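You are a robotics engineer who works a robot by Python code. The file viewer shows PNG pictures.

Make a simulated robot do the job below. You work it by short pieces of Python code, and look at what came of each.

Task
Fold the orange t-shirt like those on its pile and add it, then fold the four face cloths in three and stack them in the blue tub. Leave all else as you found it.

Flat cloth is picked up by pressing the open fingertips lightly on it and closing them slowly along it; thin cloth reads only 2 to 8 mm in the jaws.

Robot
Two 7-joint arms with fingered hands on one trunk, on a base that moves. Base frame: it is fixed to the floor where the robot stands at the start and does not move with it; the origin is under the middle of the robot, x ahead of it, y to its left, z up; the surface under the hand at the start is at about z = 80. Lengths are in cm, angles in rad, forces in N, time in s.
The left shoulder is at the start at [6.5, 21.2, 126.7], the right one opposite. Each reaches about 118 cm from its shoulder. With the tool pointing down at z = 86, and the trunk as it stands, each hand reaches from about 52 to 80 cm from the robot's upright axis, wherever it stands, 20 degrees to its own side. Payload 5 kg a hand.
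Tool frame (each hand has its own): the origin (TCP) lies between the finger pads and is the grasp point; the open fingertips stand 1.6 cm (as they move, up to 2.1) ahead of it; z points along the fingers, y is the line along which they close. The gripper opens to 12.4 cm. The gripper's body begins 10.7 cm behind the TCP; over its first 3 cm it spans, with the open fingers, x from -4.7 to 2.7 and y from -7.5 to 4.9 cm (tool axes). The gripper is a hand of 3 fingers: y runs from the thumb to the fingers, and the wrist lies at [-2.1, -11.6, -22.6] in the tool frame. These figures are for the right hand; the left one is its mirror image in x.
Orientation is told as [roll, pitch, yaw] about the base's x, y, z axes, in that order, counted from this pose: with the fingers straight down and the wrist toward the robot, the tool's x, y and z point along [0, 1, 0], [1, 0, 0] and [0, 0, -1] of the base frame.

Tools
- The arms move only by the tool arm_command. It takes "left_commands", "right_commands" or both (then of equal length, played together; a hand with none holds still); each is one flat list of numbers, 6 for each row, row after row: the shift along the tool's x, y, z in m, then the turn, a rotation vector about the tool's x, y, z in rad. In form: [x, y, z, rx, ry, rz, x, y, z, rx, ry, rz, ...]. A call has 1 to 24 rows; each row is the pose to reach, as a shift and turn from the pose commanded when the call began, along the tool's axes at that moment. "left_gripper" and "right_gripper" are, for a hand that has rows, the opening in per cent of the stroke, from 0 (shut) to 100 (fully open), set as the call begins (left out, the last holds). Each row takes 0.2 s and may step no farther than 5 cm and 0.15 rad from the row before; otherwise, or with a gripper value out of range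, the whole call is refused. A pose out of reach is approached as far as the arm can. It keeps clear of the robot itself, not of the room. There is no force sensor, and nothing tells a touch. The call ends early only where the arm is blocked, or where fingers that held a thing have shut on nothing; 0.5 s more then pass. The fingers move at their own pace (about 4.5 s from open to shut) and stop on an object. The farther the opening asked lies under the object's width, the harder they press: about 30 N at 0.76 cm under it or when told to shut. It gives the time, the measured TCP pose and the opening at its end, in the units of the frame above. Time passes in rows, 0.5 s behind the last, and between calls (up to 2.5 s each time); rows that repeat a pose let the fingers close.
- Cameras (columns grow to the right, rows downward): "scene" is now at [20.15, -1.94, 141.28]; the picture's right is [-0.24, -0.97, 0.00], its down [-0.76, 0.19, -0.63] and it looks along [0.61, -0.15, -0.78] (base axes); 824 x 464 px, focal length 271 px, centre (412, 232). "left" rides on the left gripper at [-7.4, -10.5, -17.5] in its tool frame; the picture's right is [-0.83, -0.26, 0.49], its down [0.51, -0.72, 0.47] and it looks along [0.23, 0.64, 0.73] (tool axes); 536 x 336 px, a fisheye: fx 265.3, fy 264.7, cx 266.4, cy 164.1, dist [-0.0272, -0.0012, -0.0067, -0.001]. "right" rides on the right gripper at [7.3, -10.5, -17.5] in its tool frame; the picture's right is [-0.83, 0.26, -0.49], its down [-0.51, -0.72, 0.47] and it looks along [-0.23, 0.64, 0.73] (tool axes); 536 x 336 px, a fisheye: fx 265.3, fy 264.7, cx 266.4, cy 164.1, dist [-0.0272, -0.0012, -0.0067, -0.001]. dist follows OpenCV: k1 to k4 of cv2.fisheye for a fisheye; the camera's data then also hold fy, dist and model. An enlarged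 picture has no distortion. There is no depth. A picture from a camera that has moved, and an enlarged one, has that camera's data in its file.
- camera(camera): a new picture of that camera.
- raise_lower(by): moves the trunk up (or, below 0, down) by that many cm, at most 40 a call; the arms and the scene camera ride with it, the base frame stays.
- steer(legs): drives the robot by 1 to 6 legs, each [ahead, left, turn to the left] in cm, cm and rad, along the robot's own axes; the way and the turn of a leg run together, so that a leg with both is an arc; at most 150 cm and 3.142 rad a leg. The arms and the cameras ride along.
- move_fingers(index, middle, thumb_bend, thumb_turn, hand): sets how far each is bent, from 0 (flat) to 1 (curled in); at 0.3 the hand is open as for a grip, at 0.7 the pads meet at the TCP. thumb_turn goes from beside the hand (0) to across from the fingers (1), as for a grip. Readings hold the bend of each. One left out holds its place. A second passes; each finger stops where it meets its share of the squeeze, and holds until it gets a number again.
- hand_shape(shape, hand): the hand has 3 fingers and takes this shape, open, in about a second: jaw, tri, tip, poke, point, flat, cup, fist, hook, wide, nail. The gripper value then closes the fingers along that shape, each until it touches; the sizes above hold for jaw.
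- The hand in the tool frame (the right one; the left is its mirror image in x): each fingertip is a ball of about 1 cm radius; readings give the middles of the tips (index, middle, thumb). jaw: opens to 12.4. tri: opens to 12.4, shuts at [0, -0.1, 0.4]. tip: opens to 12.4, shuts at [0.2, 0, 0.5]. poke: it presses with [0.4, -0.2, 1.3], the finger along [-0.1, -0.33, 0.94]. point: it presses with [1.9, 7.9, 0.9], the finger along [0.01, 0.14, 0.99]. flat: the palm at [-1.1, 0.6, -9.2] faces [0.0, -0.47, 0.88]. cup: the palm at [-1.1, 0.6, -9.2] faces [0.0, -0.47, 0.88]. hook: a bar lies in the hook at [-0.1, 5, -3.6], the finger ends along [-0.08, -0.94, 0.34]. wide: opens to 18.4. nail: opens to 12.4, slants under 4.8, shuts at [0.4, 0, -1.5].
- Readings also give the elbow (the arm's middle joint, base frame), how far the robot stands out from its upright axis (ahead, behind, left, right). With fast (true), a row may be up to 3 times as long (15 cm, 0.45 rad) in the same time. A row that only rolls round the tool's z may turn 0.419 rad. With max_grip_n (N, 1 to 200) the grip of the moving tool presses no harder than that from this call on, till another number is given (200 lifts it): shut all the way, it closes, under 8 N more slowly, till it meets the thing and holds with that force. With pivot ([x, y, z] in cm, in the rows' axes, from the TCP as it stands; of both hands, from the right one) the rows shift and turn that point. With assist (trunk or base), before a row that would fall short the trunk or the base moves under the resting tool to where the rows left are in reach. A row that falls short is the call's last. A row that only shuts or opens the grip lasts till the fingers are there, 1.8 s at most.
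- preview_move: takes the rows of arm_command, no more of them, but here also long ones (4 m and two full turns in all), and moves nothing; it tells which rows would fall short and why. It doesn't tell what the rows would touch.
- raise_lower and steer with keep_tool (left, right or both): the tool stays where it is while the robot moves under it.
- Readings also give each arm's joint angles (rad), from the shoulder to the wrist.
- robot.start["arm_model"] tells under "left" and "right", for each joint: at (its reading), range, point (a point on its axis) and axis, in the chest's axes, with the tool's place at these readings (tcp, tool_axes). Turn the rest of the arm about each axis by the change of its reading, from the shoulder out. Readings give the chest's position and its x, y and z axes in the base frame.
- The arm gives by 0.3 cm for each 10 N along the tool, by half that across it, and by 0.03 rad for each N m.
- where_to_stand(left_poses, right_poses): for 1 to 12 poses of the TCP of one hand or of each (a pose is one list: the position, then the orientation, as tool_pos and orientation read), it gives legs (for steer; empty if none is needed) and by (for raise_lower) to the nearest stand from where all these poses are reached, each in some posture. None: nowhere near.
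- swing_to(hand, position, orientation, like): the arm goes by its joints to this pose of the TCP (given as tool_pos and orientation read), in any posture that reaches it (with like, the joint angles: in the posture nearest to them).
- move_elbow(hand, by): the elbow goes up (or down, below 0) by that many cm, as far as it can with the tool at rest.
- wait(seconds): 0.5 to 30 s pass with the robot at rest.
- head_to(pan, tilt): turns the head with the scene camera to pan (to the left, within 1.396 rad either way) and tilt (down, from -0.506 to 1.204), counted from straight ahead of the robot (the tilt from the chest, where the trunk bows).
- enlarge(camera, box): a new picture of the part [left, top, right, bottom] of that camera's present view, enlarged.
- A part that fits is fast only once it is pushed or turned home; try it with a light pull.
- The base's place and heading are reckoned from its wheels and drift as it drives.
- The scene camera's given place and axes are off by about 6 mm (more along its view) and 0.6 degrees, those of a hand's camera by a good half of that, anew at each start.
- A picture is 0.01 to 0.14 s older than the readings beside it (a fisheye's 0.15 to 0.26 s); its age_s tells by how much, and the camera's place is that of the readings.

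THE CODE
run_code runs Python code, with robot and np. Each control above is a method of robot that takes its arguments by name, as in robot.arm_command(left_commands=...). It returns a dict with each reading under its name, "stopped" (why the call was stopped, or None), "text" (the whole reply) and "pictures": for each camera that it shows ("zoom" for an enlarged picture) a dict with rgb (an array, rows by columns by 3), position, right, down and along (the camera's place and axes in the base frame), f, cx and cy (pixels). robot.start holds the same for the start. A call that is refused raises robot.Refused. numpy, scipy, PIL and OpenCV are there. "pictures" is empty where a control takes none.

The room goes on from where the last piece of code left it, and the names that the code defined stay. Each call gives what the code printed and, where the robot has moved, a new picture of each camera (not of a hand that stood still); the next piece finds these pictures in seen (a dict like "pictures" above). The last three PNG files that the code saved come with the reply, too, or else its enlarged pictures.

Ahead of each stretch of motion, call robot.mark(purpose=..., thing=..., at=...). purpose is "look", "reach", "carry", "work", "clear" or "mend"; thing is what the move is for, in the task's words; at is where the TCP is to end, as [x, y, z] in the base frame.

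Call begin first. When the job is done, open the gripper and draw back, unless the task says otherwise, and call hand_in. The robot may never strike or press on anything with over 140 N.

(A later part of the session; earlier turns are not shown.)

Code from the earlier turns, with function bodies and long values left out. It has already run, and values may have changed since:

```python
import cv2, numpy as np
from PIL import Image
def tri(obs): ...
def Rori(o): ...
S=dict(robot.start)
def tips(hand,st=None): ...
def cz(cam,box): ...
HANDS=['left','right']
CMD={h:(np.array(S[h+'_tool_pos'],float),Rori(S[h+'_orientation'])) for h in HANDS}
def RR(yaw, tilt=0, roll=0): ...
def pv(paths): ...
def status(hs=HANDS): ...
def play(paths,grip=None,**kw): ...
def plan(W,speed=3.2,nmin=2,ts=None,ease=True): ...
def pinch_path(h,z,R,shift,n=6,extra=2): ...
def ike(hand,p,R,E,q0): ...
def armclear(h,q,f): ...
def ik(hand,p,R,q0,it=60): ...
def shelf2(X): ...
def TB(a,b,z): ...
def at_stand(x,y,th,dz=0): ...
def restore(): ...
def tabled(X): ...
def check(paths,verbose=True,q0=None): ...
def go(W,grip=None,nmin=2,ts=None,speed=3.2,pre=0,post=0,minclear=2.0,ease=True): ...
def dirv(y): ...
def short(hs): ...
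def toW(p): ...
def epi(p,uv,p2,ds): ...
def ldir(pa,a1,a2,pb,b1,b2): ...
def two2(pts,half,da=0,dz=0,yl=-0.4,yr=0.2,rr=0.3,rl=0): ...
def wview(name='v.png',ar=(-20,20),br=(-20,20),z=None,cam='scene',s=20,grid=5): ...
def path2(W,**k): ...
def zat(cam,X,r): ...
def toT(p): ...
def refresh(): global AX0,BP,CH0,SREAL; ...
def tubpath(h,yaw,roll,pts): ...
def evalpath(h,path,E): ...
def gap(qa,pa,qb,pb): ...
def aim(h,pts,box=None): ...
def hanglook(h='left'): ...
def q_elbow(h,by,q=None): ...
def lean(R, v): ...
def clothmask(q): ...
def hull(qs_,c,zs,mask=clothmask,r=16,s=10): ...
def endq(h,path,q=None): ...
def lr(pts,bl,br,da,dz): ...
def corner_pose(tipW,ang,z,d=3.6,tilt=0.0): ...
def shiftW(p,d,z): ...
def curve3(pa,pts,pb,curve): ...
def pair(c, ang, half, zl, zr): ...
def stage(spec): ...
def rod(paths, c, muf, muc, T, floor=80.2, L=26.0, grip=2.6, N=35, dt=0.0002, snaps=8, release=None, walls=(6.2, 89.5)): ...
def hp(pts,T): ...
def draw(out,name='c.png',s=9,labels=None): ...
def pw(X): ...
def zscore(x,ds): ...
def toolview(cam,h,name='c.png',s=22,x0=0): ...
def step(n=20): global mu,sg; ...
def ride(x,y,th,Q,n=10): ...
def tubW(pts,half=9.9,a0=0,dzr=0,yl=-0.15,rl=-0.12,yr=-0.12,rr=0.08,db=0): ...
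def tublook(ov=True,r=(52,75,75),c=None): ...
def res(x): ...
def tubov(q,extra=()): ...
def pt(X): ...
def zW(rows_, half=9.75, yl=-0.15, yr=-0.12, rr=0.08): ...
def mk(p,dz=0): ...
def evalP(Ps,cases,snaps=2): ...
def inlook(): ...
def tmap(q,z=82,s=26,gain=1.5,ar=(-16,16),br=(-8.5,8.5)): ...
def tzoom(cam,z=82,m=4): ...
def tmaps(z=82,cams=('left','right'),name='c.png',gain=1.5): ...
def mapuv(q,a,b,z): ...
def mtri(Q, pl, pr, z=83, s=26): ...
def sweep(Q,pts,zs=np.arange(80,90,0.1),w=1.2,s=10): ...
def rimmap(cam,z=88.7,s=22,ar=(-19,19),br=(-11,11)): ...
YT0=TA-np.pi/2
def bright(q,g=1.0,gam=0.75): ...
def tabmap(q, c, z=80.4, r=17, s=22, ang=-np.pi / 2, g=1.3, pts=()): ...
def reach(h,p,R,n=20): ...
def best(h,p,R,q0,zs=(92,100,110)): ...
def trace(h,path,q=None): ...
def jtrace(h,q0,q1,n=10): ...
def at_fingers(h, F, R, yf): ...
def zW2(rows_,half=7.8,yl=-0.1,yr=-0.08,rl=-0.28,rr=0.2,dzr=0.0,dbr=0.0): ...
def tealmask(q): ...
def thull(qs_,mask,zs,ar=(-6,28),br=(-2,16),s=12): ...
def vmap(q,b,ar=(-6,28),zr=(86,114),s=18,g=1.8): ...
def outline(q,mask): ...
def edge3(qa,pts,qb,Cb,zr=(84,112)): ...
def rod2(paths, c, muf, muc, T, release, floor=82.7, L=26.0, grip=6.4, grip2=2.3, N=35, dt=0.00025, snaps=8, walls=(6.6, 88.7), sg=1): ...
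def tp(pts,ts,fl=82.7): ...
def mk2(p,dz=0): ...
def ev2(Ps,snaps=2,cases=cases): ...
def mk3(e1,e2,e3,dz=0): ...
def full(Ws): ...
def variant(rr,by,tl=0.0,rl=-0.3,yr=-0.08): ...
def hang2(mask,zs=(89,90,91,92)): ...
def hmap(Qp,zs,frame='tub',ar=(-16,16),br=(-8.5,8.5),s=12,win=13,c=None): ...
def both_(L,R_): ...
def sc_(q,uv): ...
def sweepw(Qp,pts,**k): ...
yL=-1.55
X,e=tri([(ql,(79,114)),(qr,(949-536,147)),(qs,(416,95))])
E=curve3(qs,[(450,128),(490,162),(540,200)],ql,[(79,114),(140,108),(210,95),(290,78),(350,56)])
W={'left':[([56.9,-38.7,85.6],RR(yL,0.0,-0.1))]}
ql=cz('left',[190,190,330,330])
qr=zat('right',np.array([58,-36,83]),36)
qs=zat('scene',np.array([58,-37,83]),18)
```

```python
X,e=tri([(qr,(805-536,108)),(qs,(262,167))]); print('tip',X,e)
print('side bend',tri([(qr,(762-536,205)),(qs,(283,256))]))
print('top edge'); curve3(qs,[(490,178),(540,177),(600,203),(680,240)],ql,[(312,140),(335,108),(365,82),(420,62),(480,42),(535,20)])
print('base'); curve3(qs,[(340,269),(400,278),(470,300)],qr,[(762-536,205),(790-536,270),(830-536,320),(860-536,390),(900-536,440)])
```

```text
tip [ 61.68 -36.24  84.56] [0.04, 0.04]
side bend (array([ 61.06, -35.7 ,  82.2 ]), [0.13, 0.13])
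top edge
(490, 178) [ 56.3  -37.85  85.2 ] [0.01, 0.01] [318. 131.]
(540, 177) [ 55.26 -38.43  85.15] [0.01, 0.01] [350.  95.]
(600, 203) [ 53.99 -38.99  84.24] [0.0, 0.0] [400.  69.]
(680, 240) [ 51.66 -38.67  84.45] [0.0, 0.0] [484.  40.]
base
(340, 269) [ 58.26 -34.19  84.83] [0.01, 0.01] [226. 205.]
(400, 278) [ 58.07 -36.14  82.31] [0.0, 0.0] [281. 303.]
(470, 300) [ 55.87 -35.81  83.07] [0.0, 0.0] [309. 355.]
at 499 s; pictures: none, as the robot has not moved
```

```python
robot.mark(purpose='mend',thing='purple face cloth',at=[59.7,-36.5,83.1])
Rl=RR(-1.38,-0.1,-0.08)
W={'left':[([57.6,-37.0,85.2],RR(-1.48,-0.05,-0.1)),([59.6,-36.5,83.1],Rl)]}
go(W,speed=1.5,nmin=4); short(['left'])
ql=cz('left',[215,150,345,280]); qr=zat('right',np.array([60,-36.5,83]),30); qs=zat('scene',np.array([60,-36.5,83.5]),16)
Image.fromarray(np.hstack([bright(ql,1.8),bright(qr,1.8)])).save('c.png'); Image.fromarray(bright(qs,1.5)).save('a.png')
```

```text
left err 0.000 shL 14.5 shR 33.5 tab 9.3 wall 28.4 q [ 0.8   0.42 -0.7   1.75  0.53 -1.33  0.4 ] elbow [67.17 16.16 96.31]
left [ 59.61 -36.51  83.04] lag -0.06 open 3.22 tips y [2.33, 2.47, -2.58] z [82.35 82.13 82.9 ] elbow [67.11, 16.1, 96.28]
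at 500 s; pictures: scene, left, c.png, a.png
```

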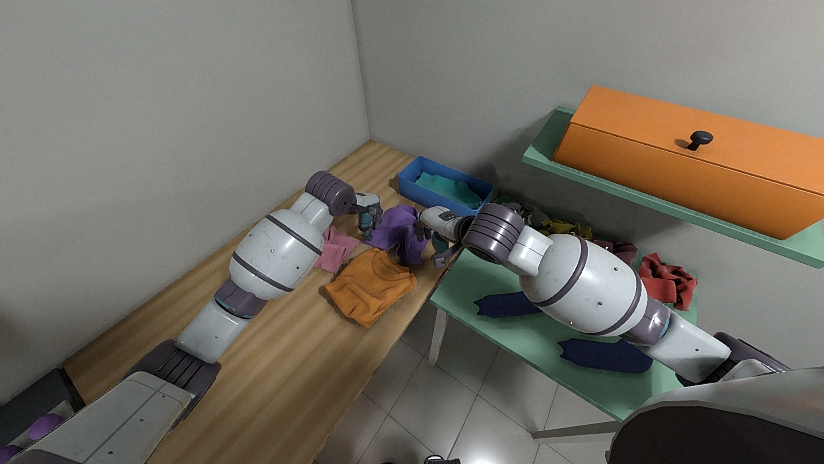

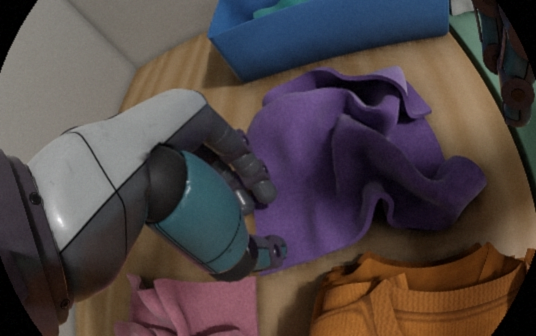

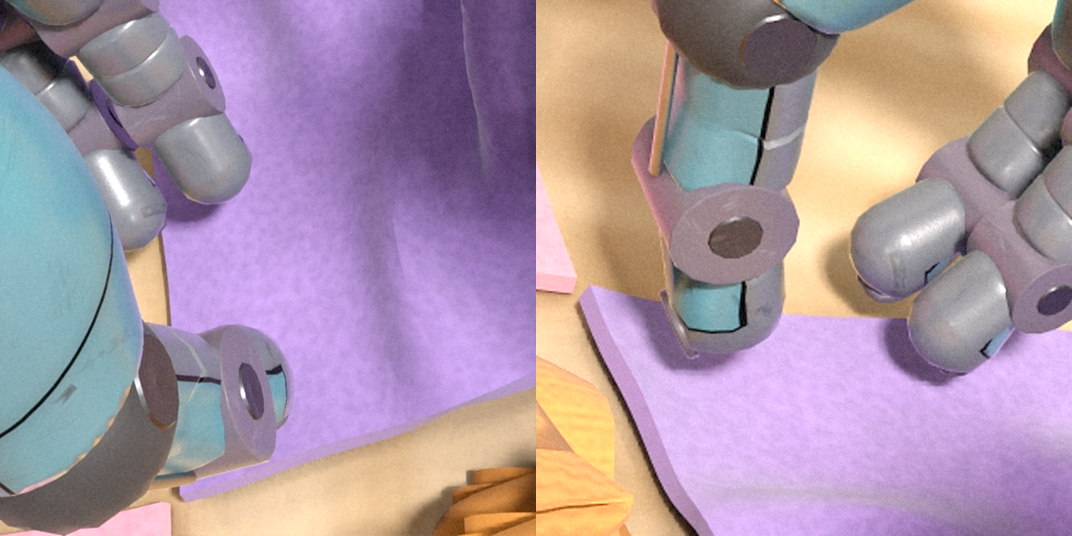

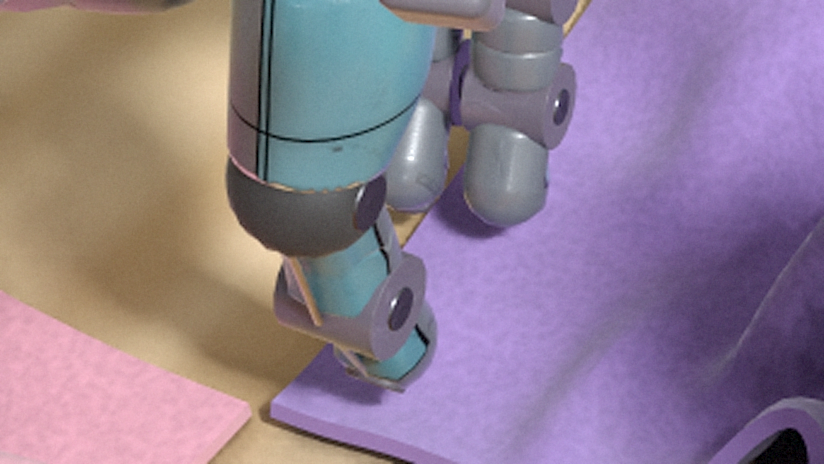

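```python
ql=cz('left',[225,200,385,333]); qr=zat('right',np.array([58,-33,83]),45); qs=zat('scene',np.array([58,-33,83]),24)
Image.fromarray(np.vstack([np.hstack([tabmap(q,(58,-34),z=z,r=9,s=22,g=1.8,pts=tips('left')) for q in (ql,qr,qs)]) for z in (80.3,84.5)])).save('b.png')
qpu=zat('scene',np.array([51,-41,82]),42); Image.fromarray(tabmap(qpu,(51,-41),s=26,g=1.6)).save('a.png')
```

```text
at 500 s; pictures: b.png, a.png
```

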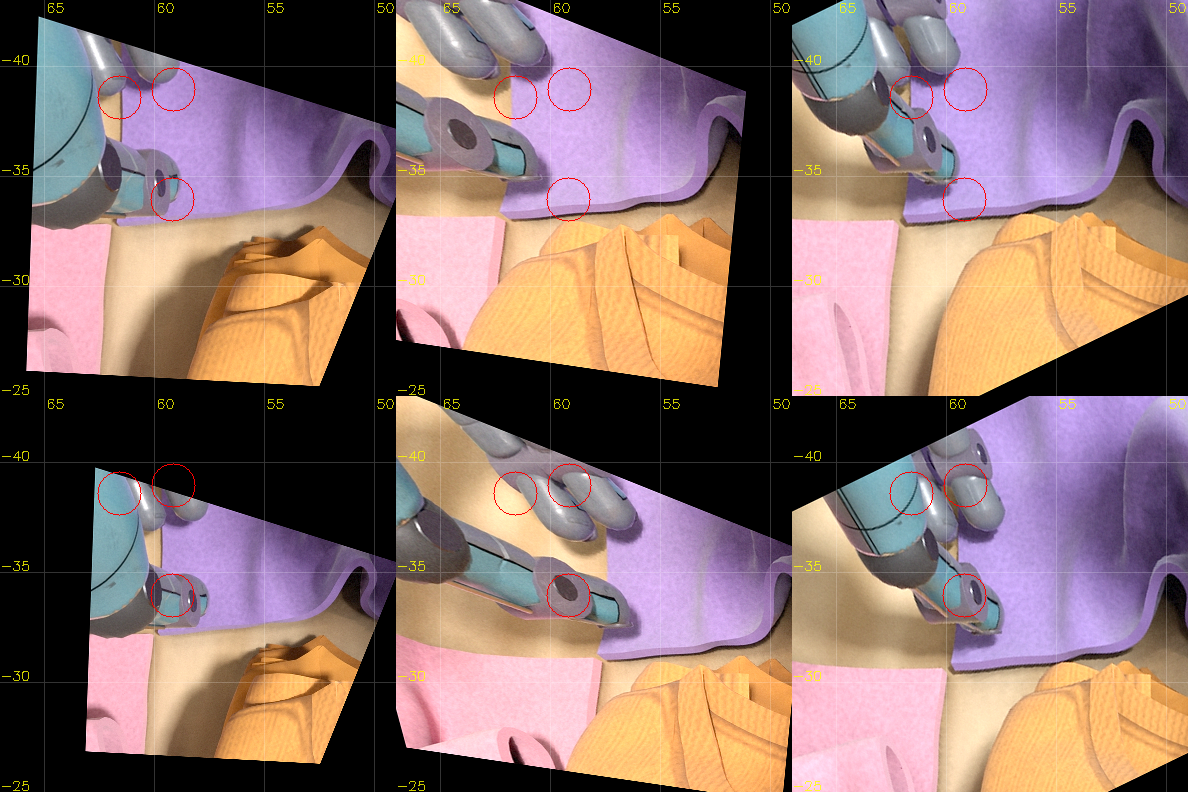

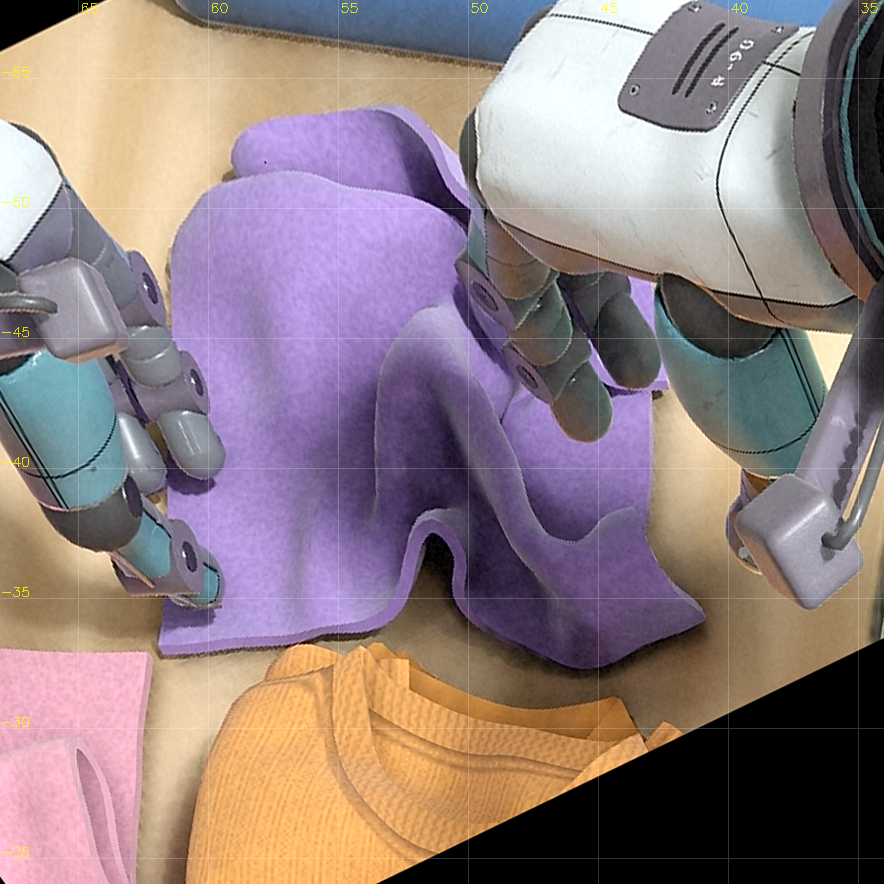

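```python
yL=-1.62; Rl=RR(yL,0.025)
pL=np.array([59.25,-37.45])
r=play(plan({'left':[(np.r_[pL+[0.1,0.3],82.9],RR(-1.55,0.0)),(np.r_[pL,82.6],Rl)]},nmin=4),grip={'left':41})
r=play(plan({'left':[(np.r_[pL,81.3],Rl)]},nmin=2)); short(['left'])
ql=cz('left',[200,140,380,320]); Image.fromarray(tabmap(ql,(59,-37),r=8,s=30,g=2.0,pts=tips('left'))).save('b.png')
lag=S['left_tool_pos'][2]-CMD['left'][0][2]; z=81.3+(lag-0.42 if lag>0.1 else -0.35)
r=play({'left':pinch_path('left',z,Rl,2.0*dirv(yL),n=8,extra=2)},grip={'left':0}); short(['left'])
ql=cz('left',[200,130,360,290]); qr=zat('right',np.array(S['left_tool_pos']),30); Image.fromarray(np.hstack([bright(ql,1.8),bright(qr,1.8)])).save('c.png')
```

```text
left [ 59.16 -37.44  81.77] lag 0.47 open 5.16 tips y [3.48, 3.5, -3.63] z [81.34 81.29 81.4 ] elbow [68.6, 17.7, 97.0]
left [ 59.06 -39.63  81.84] lag 0.49 open 0.0 tips y [0.82, 0.53, -1.83] z [81.35 81.22 81.33] elbow [68.11, 15.8, 97.11]
at 504 s; pictures: scene, left, b.png, c.png
```

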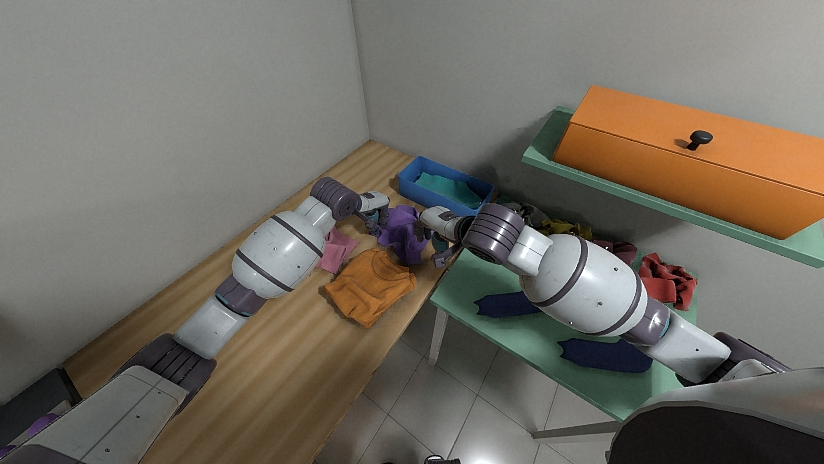

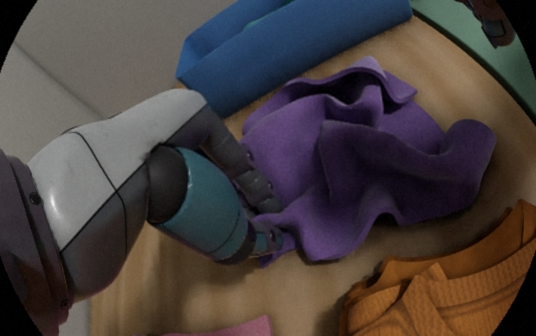

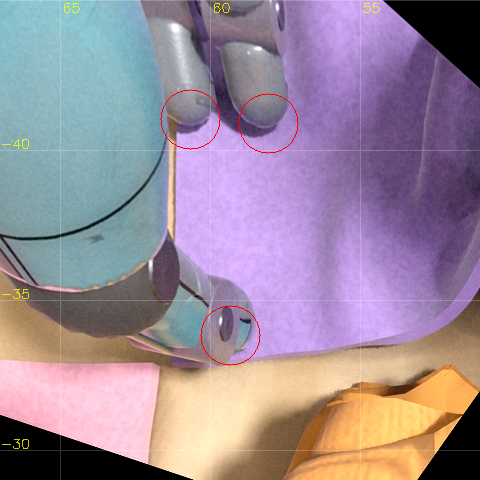

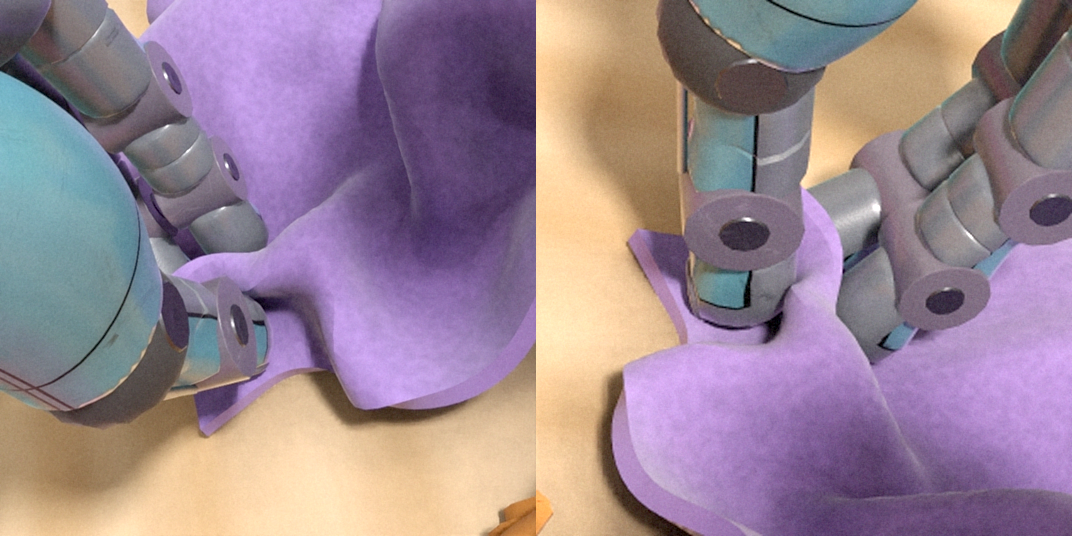

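```python
robot.mark(purpose='reach',thing='purple face cloth',at=[44.3,-37.3,81.7])
W={'left':[([60.5,-40.2,84.2],RR(-1.65,0.08,-0.15)),([62.3,-41,85.5],RR(-1.7,0.12,-0.32))],'right':[([41.5,-35,89.5],RR(-0.9,0.1,0.04)),([44.0,-37,86.3],RR(-1.08,0.04,0.0))]}
go(W,ts=[1,2],nmin=7); short(HANDS)
qr=cz('right',[150,140,330,320]); ql=zat('left',np.array([45,-38,81.5]),55); qs=zat('scene',np.array([46,-39,82]),30)
Image.fromarray(np.hstack([tabmap(q,(46,-39),r=9,s=22,g=1.8,pts=tips('right')) for q in (qr,ql,qs)])).save('b.png')
Image.fromarray(np.hstack([bright(ql,1.8),bright(qr,1.8)])).save('c.png')
```

```text
left err 0.001 shL 11.0 shR 36.1 tab 10.2 wall 18.0 q [ 0.87  0.47 -0.64  1.53  1.12 -1.04 -0.13] elbow [70.17 15.52 98.99]
right err 0.001 shL 60.0 shR 13.3 tab 6.7 wall 35.6 q [ 0.66  0.54 -0.74  2.1   0.12 -1.54  0.93] elbow [ -5.8  -22.39  95.17]
arm gap 8.7
left [ 62.24 -41.02  85.57] lag 0.07 open 0.0 tips y [0.72, 0.21, -1.38] z [85.4  84.63 85.03] elbow [70.09, 15.51, 98.9]
right [ 43.9  -37.01  86.36] lag 0.06 open 4.23 tips y [3.26, 3.26, -3.27] z [86.03 85.86 85.73] elbow [-6.0, -22.4, 95.3]
at 507 s; pictures: scene, right, left, b.png, c.png
```

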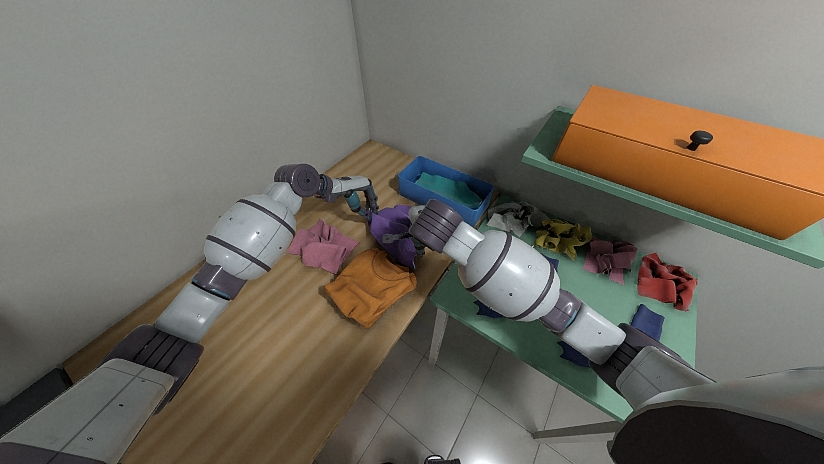

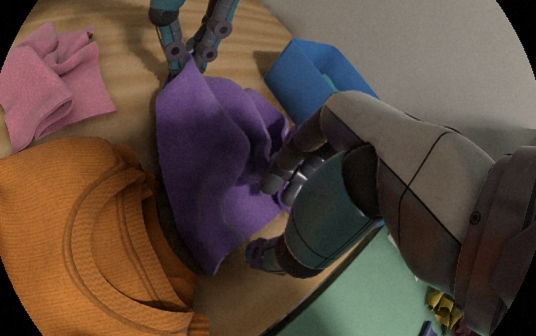

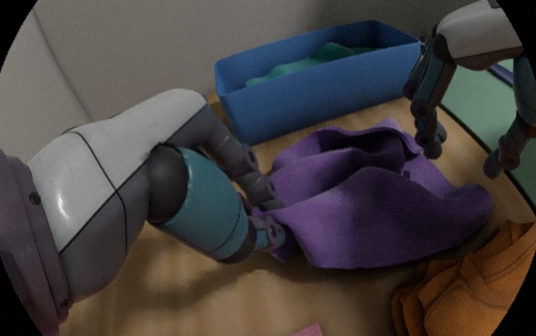

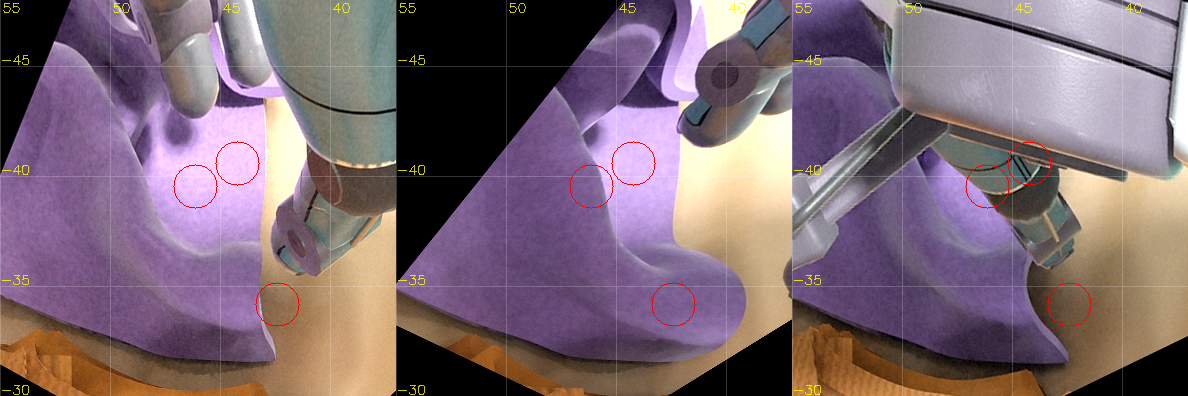

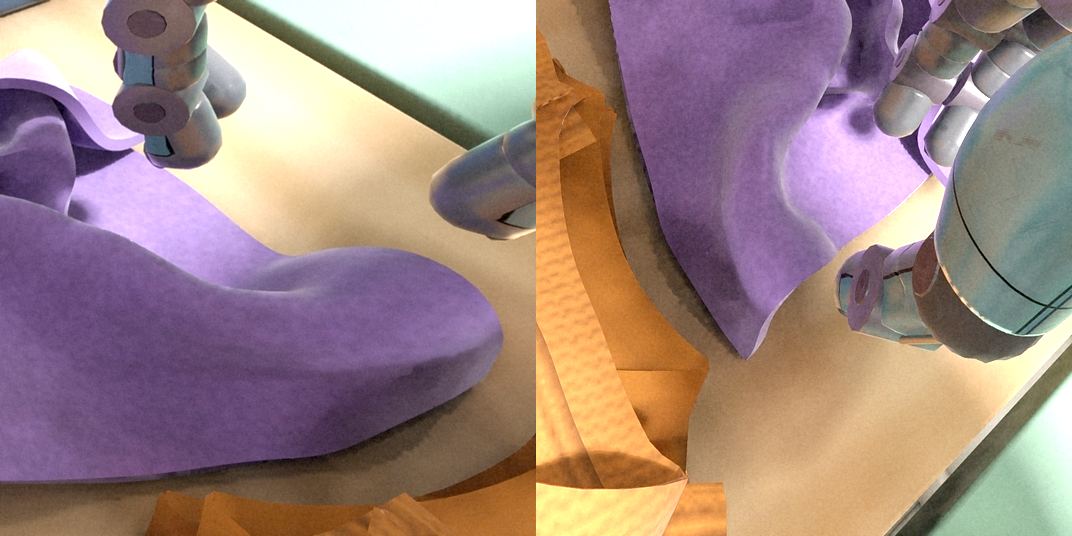

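```python
yR=-1.45; Rr_=RR(yR,-0.3)
F0=np.array([44.85,-37.9]); F1=F0+[0.5,-4.6]
W={'right':[(at_fingers('right',[*F0,84.5],Rr_,3.26),RR(-1.38,-0.24)),(at_fingers('right',[*F0,81.35],Rr_,3.26),Rr_),(at_fingers('right',[*F1,81.35],Rr_,3.26),Rr_)],
   'left':[([62.3,-41.2,85.5],RR(-1.7,0.12,-0.32)),([62.3,-41.5,85.5],RR(-1.7,0.12,-0.32)),([62.5,-44.5,85.3],RR(-1.7,0.12,-0.32))]}
go(W,speed=1.5,ts=[4,7,12]); short(HANDS)
qr=cz('right',[150,140,330,320]); ql=zat('left',np.array([45,-39,81.5]),55); qs=zat('scene',np.array([46,-39,82]),30)
Image.fromarray(np.hstack([tabmap(q,(46,-39),r=9,s=22,g=1.8,pts=tips('right')) for q in (qr,ql,qs)])).save('b.png')
Image.fromarray(np.hstack([bright(ql,1.8),bright(qr,1.8)])).save('c.png')
```

```text
right err 0.001 shL 58.0 shR 12.4 tab 4.1 wall 30.4 q [ 0.73  0.36 -0.62  1.83  0.25 -1.81  1.07] elbow [  2.83 -21.97  93.78]
left err 0.000 shL 11.1 shR 39.2 tab 11.9 wall 17.3 q [ 0.92  0.41 -0.65  1.43  1.11 -1.04 -0.16] elbow [69.26 12.02 99.56]
arm gap 4.7
left [ 62.46 -44.49  85.3 ] lag 0.00 open 0.0 tips y [0.72, 0.21, -1.38] z [85.13 84.36 84.76] elbow [69.18, 12.0, 99.51]
right [ 45.31 -39.47  82.96] lag 0.22 open 4.29 tips y [3.03, 3.12, -3.27] z [81.58 81.62 83.45] elbow [2.89, -21.89, 93.7]
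at 509 s; pictures: scene, right, left, b.png, c.png
```

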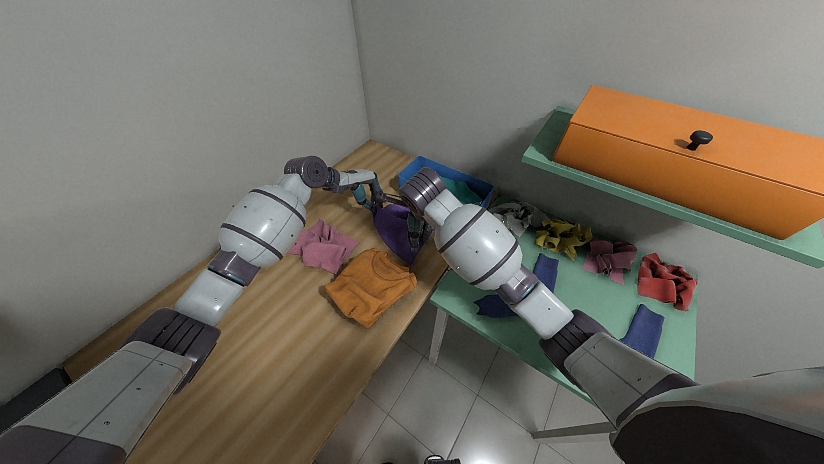

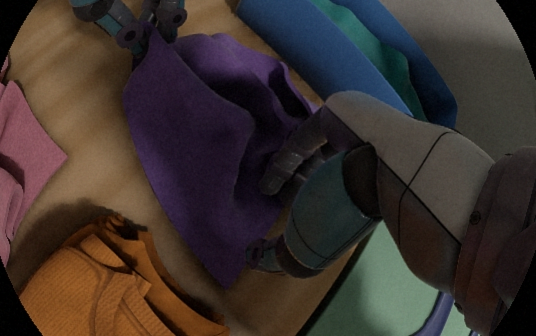

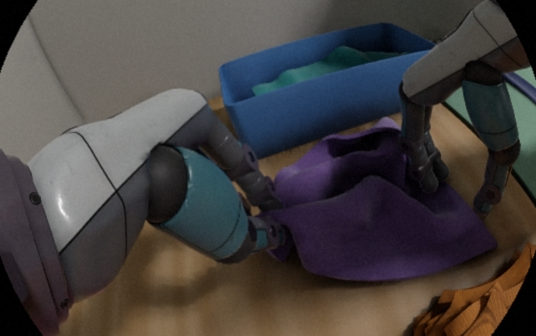

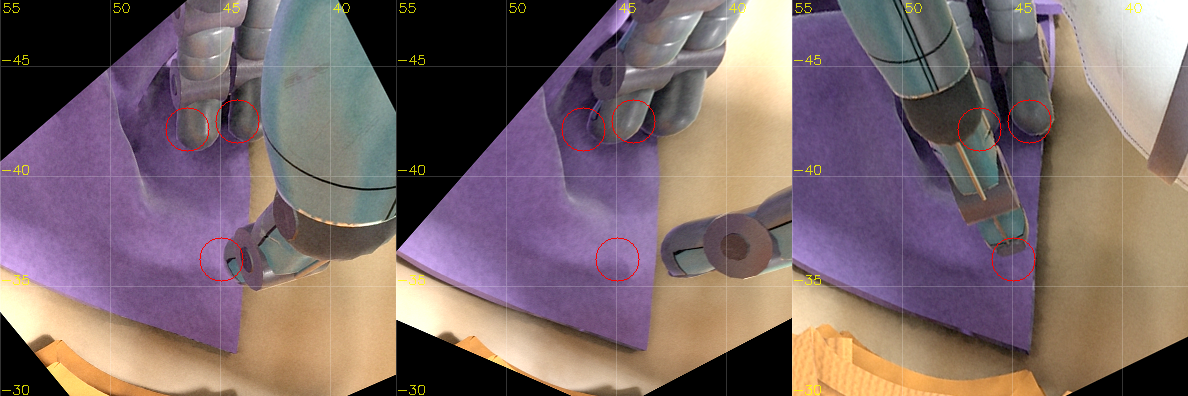

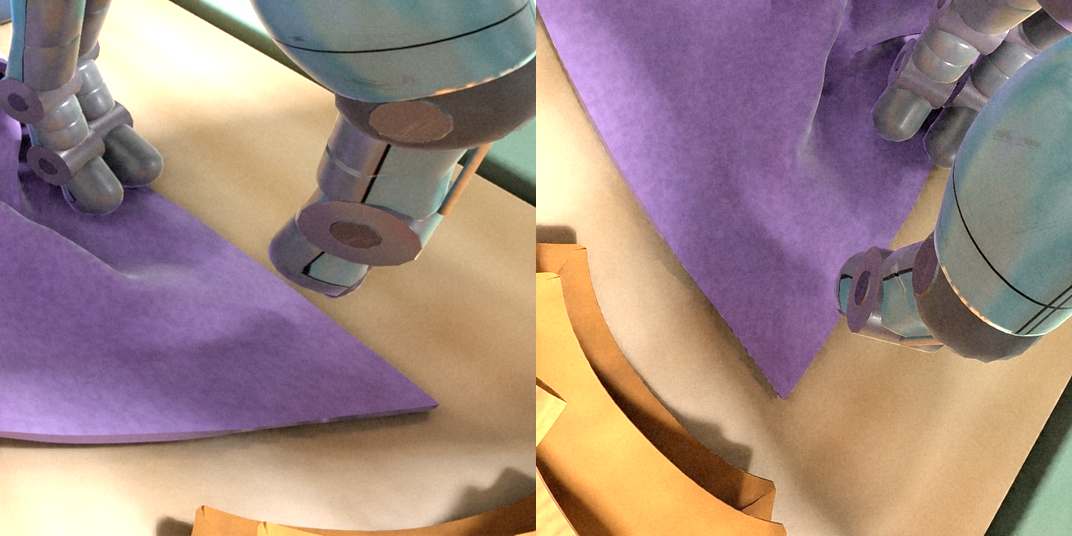

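```python
yR=-1.58; Rr_=RR(yR,0.025); pR=np.array([45.8,-37.3])
go({'right':[([45.5,-38.8,83.6],RR(-1.5,-0.18)),(np.r_[pR,83.1],Rr_)]},grip={'right':42},nmin=4)
r=play(plan({'right':[(np.r_[pR,81.7],Rr_)]},nmin=2)); short(['right'])
qr=cz('right',[156,140,336,320]); Image.fromarray(tabmap(qr,(46,-37),r=8,s=30,g=2.0,pts=tips('right'))).save('b.png')
lag=S['right_tool_pos'][2]-CMD['right'][0][2]; z=81.7+(lag-0.42 if lag>0.1 else -0.35)
r=play({'right':pinch_path('right',z,Rr_,2.0*dirv(yR),n=8,extra=2)},grip={'right':0}); short(HANDS)
qr=cz('right',[176,130,336,290]); ql=zat('left',np.array(S['right_tool_pos']),36); Image.fromarray(np.hstack([bright(ql,1.8),bright(qr,1.8)])).save('c.png')
```

```text
right err 0.000 shL 53.7 shR 13.5 tab 3.8 wall 31.2 q [ 0.67  0.36 -0.78  1.95 -0.13 -1.81  1.28] elbow [  1.8  -19.62  92.33]
right [ 45.73 -37.29  82.14] lag 0.44 open 5.19 tips y [3.58, 3.61, -3.74] z [81.67 81.72 81.66] elbow [1.61, -19.38, 92.2]
left [ 62.44 -44.48  85.33] lag 0.03 open 0.0 tips y [0.72, 0.21, -1.38] z [85.16 84.39 84.79] elbow [69.18, 11.99, 99.59]
right [ 45.7  -39.23  82.15] lag 0.43 open 0.0 tips y [0.3, 0.45, -1.89] z [81.57 81.6  81.69] elbow [1.49, -20.29, 92.89]
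at 514 s; pictures: scene, right, b.png, c.png
```

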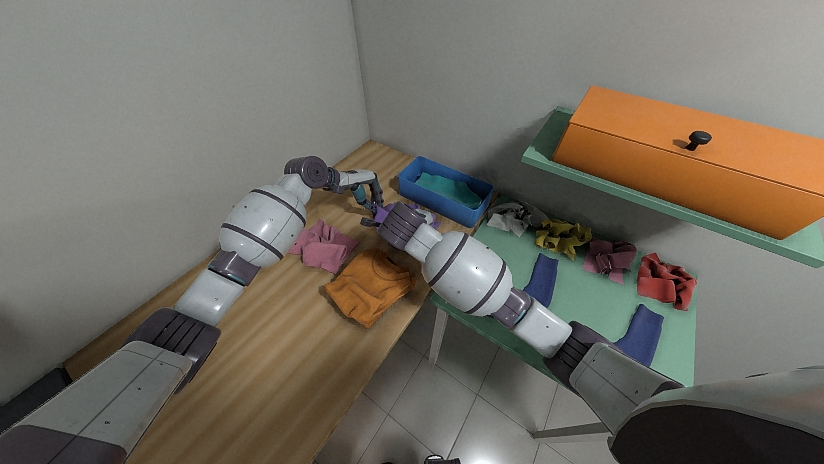

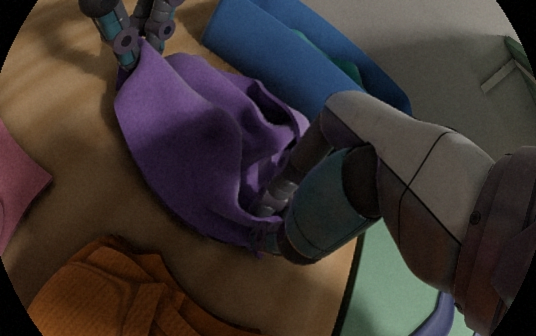

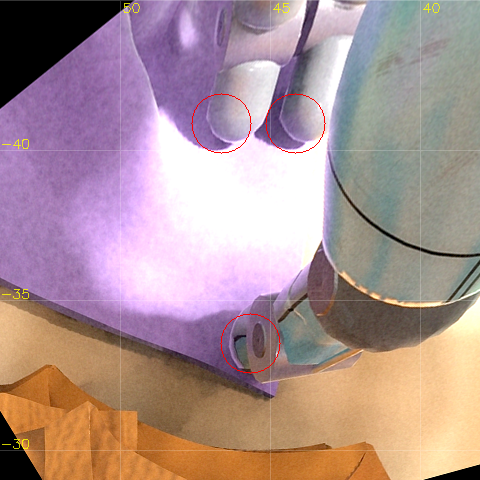

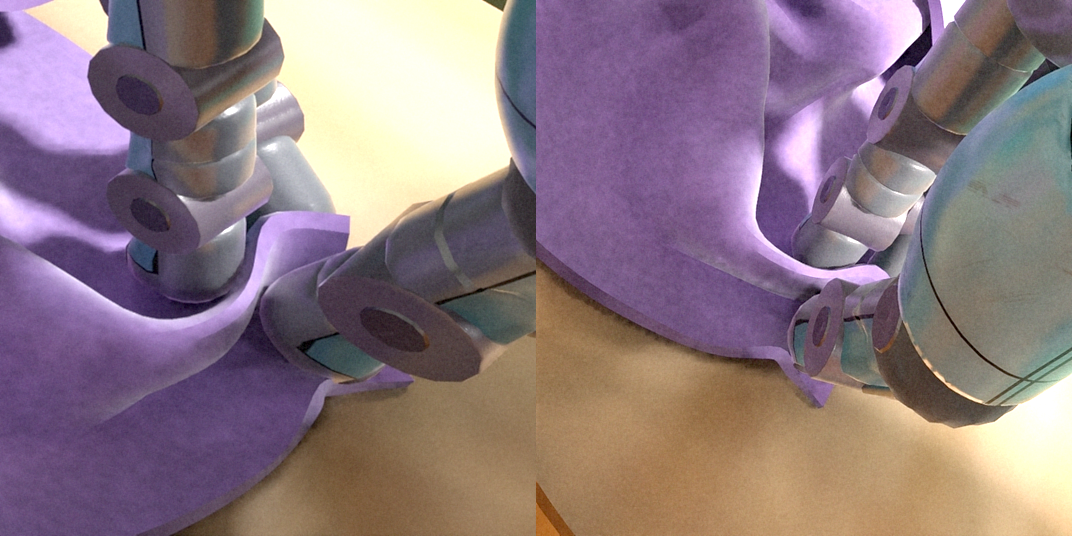

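```python
refresh()
FL=85.4; ZT_=FL+19.3
def mirror_eval(yr,rr,tl,zel,stand=None,half=10.2,verbose=True):
    if stand: at_stand(*stand)
    rows_=[(-3.8,110,0.55+tl),(-4.3,ZT_+0.8,0.55+tl),(2.7,ZT_-2.7,0.45),(3.7,ZT_-6.9,0.35),(0.8,ZT_-9.5,0.33),(-2.7,FL+7.2,0.35),(2,FL+5.2,0.15),(0.5,FL+3.7,0.12)]
    q,e,El=ike('right',TB(-half,*rows_[0][:2]),RR(YT0+yr,rows_[0][2],rr),np.array([0,-25,zel]),np.array([0.9,0.5,-0.7,1.9,-0.3,-1.7,1.3])); o=[];q6=[];tb=[]
    for b,z,t in rows_:
        q,e=ik('right',TB(-half,b,z),RR(YT0+yr,t,rr),q); o.append(armclear('right',q,shelf2)); q6.append(q[5]); tb.append(armclear('right',q,tabled))
    ql_=np.array([1.15,0.05,-0.57,0.94,1.2,-0.81,-0.5]); el=[]
    for b,z,t in rows_: ql_,e=ik('left',TB(half,b,z),RR(YT0-0.05,t,-0.08),ql_); el.append(ql_[3] if e<0.01 else -1)
    print((yr,rr,tl,zel,stand),'el',El.round(0),'shR',np.round(o,1),'q6 %.2f tab %.1f Lq4 %.2f'%(min(q6),min(tb),min(el)))
    if stand: restore()
for a in [(-0.1,0.08,0,90),(-0.2,0.1,0,90),(-0.2,0.1,0.15,90),(-0.2,0.1,0.15,100),(-0.2,0.1,0,90,(20.4,25.2,-1.224)),(-0.2,0.1,0,90,(20.4,25.2,-1.0)),(-0.2,0.1,0,90,(20.4,25.2,-1.1))]: mirror_eval(*a)
```

```text
(-0.1, 0.08, 0, 90, None) el [  5. -26.  97.] shR [4.  3.9 9.  9.2 7.1 5.7 5.9 4.8] q6 -1.67 tab 3.2 Lq4 0.97
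(-0.2, 0.1, 0, 90, None) el [  6. -26.  97.] shR [4.  4.1 9.2 9.4 7.3 5.8 6.6 5.5] q6 -1.74 tab 3.2 Lq4 0.97
(-0.2, 0.1, 0.15, 90, None) el [  5. -25.  96.] shR [5.4 5.7 9.4 9.6 7.5 6.1 6.8 5.7] q6 -1.72 tab 3.0 Lq4 0.97
(-0.2, 0.1, 0.15, 100, None) el [  2. -28.  99.] shR [4.2 4.6 8.2 8.5 6.4 5.  5.7 4.6] q6 -1.79 tab 4.6 Lq4 0.97
(-0.2, 0.1, 0, 90, (20.4, 25.2, -1.224)) el [  6. -21. 102.] shR [ 5.7  5.4 10.2 10.2  8.   6.2  6.9  5.7] q6 -1.62 tab 8.0 Lq4 0.94
(-0.2, 0.1, 0, 90, (20.4, 25.2, -1.0)) el [  6. -23. 100.] shR [5.  4.9 9.7 9.8 7.7 6.  6.8 5.6] q6 -1.67 tab 5.8 Lq4 0.61
(-0.2, 0.1, 0, 90, (20.4, 25.2, -1.1)) el [  6. -22. 100.] shR [ 5.3  5.1  9.9 10.   7.8  6.1  6.9  5.6] q6 -1.65 tab 6.7 Lq4 0.77
at 514 s; pictures: none, as the robot has not moved
```

```python
robot.mark(purpose='carry',thing='purple face cloth',at=list(TB(10,-2,111)))
kw=dict(half=10.0,rr=0.08,rl=-0.1,yl=-0.05,yr=-0.12)
W=zW2([(5.5,20.5,91,0.18),(4.5,17,103,0.42),(2.5,10,111.3,0.56),(0.3,0,111.3,0.62)],**kw)
pp=plan(W,speed=2.4); w=check(pp); t=pv(pp); print(t); trace('right',pp['right'][2::4])
if w>3 and 'every row' in t: play(pp); short(HANDS)
```

```text
left err 0.001 shL 8.9 shR 29.0 tab 12.9 wall 14.1 q [ 1.17  0.17 -0.63  1.38  0.95 -0.78 -0.2 ] elbow [ 65.07  -1.89 106.04]
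right err 0.001 shL 52.6 shR 6.5 tab 2.6 wall 14.0 q [ 0.85  0.41 -0.48  1.99 -0.55 -1.73  1.  ] elbow [  3.09 -27.08  97.89]
arm gap 1.1
every row is in reach
[ 45. -40.  86.] e 0.00 [ 0.69  0.36 -0.77  1.95 -0.19 -1.85  1.34] [  2. -21.  93.] shR 18.7 tab 4.5
[ 44. -42.  95.] e 0.00 [ 0.57  0.08 -0.5   2.03 -0.67 -1.85  1.03] [ 11. -11.  89.] shR 22.6 tab 4.7
[ 41. -47. 107.] e 0.00 [ 0.73  0.15 -0.52  2.11 -0.75 -1.9   0.9 ] [ 11. -18.  92.] shR 18.7 tab 3.9
[ 38. -55. 111.] e 0.00 [ 0.79  0.25 -0.44  2.06 -0.69 -1.78  0.88] [  8. -22.  94.] shR 12.3 tab 5.9
[ 36. -61. 111.] e 0.00 [ 0.8   0.31 -0.38  1.99 -0.63 -1.67  0.9 ] [  6. -24.  95.] shR 7.7 tab 7.0
at 514 s; pictures: scene
```

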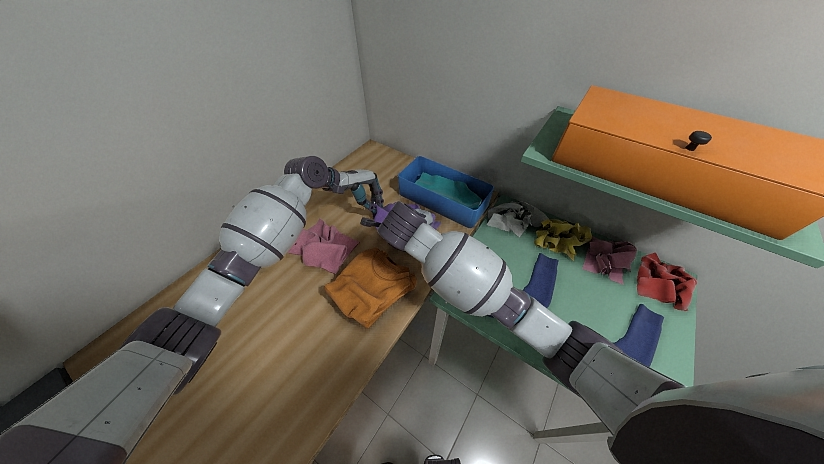

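```python
def purplemask(q):
    hsv=cv2.cvtColor(np.ascontiguousarray(bright(q,1.8)),cv2.COLOR_RGB2HSV); return ((hsv[...,0]>122)&(hsv[...,0]<145)&(hsv[...,1]>55)).astype(np.uint8)
def hang3(mask,zs,b=0):
    c=(np.array(S['left_tool_pos'])+S['right_tool_pos'])/2-[0,0,10]
    ql=zat('left',c,112); qr=zat('right',c,112); qs=zat('scene',c-[0,0,5],45)
    Image.fromarray(np.hstack([bright(ql,1.8),bright(qr,1.8)])).save('c.png'); Image.fromarray(bright(qs,1.4)).save('a.png')
    o=thull([ql,qr,qs],mask,zs,ar=(-17,17),br=(b-7,b+8)); Image.fromarray(np.vstack([np.hstack(o[i:i+3]) for i in (0,3)])).save('b.png'); return ql,qr,qs
ql,qr,qs=hang3(purplemask,[89,90,91,92,93,95])
```

```text
at 514 s; pictures: c.png, a.png, b.png
```

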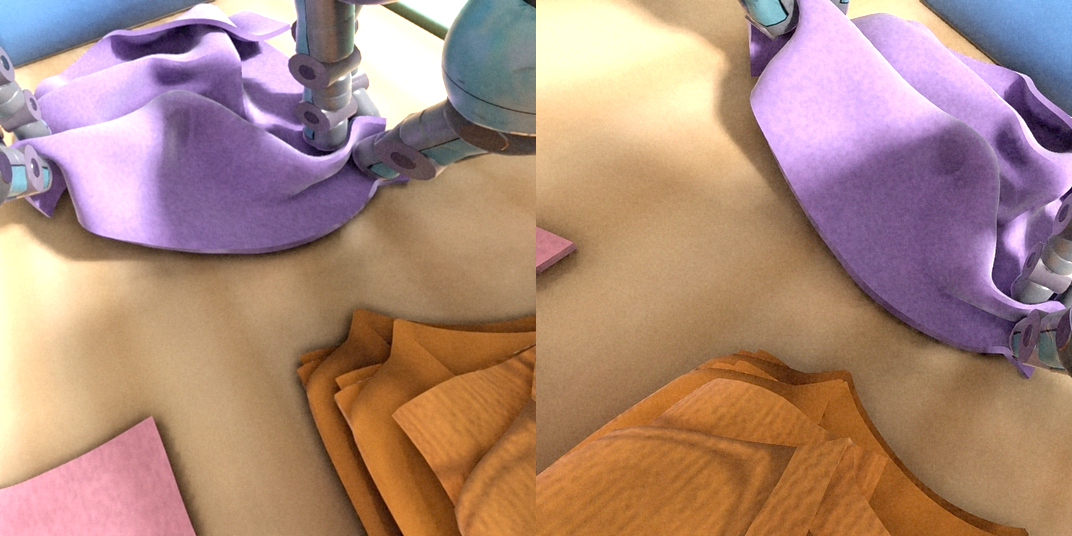

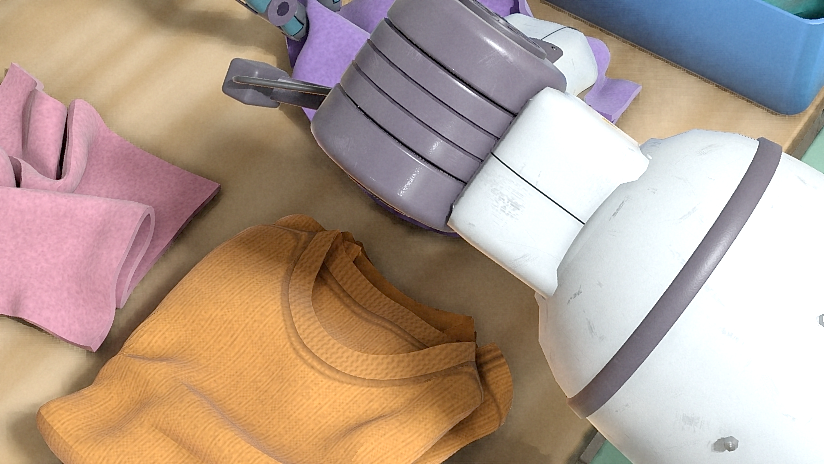

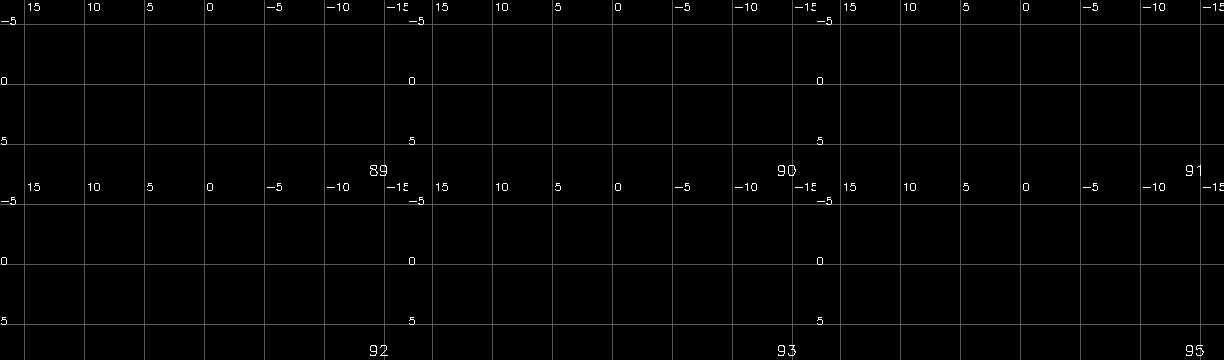

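```python
def catW(*Ws): return {h:sum([w[h] for w in Ws],[]) for h in Ws[0]}
W=catW(zW2([(5.5,20.5,91,0.22),(4.5,17,103,0.46)],**{**kw,'yr':0.2,'rr':0.14}),zW2([(2.5,10,111.3,0.58)],**{**kw,'yr':0.08,'rr':0.14}),zW2([(0.3,0,111.3,0.64)],**kw))
pp=plan(W,speed=2.4); w=check(pp); t=pv(pp); print(t); trace('right',pp['right'][2::4])
if w>3 and 'every row' in t: play(pp); short(HANDS)
```

```text
left err 0.001 shL 9.2 shR 29.0 tab 12.8 wall 14.2 q [ 1.16  0.17 -0.62  1.38  0.96 -0.76 -0.21] elbow [ 64.95  -1.64 105.66]
right err 0.001 shL 55.5 shR 4.8 tab 4.5 wall 14.1 q [ 0.97  0.57 -0.69  1.99 -0.41 -1.82  1.2 ] elbow [ -1.55 -32.06 103.46]
arm gap 1.2
every row is in reach
[ 45. -40.  86.] e 0.00 [ 0.67  0.42 -0.77  1.99 -0.14 -1.73  1.29] [ -1. -21.  93.] shR 18.2 tab 5.0
[ 44. -42.  95.] e 0.00 [ 0.71  0.5  -0.76  2.15 -0.21 -1.71  1.28] [ -3. -23.  96.] shR 16.4 tab 7.0
[ 41. -47. 107.] e 0.00 [ 0.85  0.55 -0.74  2.24 -0.29 -1.8   1.19] [ -2. -28. 100.] shR 12.5 tab 11.1
[ 38. -55. 111.] e 0.00 [ 0.93  0.57 -0.7   2.12 -0.36 -1.82  1.19] [ -2. -31. 102.] shR 8.5 tab 13.9
[ 36. -61. 111.] e 0.00 [ 0.97  0.58 -0.7   1.99 -0.41 -1.82  1.2 ] [ -2. -32. 104.] shR 4.8 tab 15.1
left [ 55.33 -63.89 111.27] lag -0.03 open 0.0 tips y [0.79, 0.21, -1.3] z [111.33 110.9  110.2 ] elbow [66.7, -1.3, 106.81]
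right [ 35.6  -60.77 111.24] lag -0.06 open 0.0 tips y [0.36, 0.27, -1.5] z [111.12 110.94 110.01] elbow [-1.69, -32.11, 103.4]
at 518 s; pictures: scene, right, left
```

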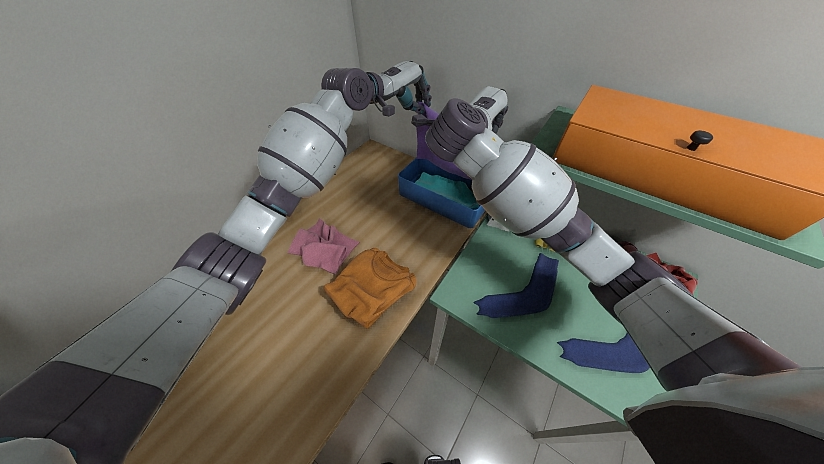

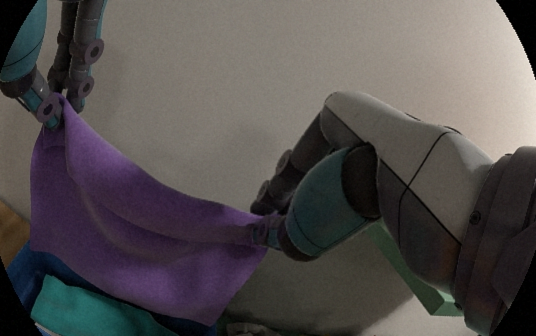

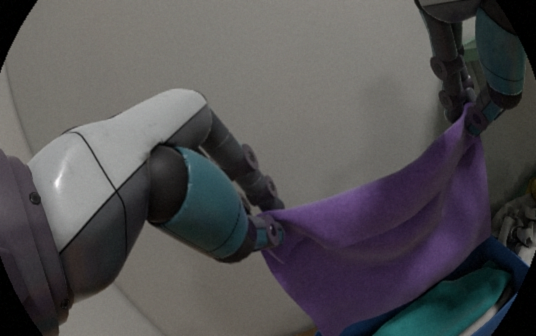

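```python
ql,qr,qs=hang3(purplemask,[89,90,91,92,93,95],b=-1)
```

```text
at 520 s; pictures: c.png, a.png, b.png
```

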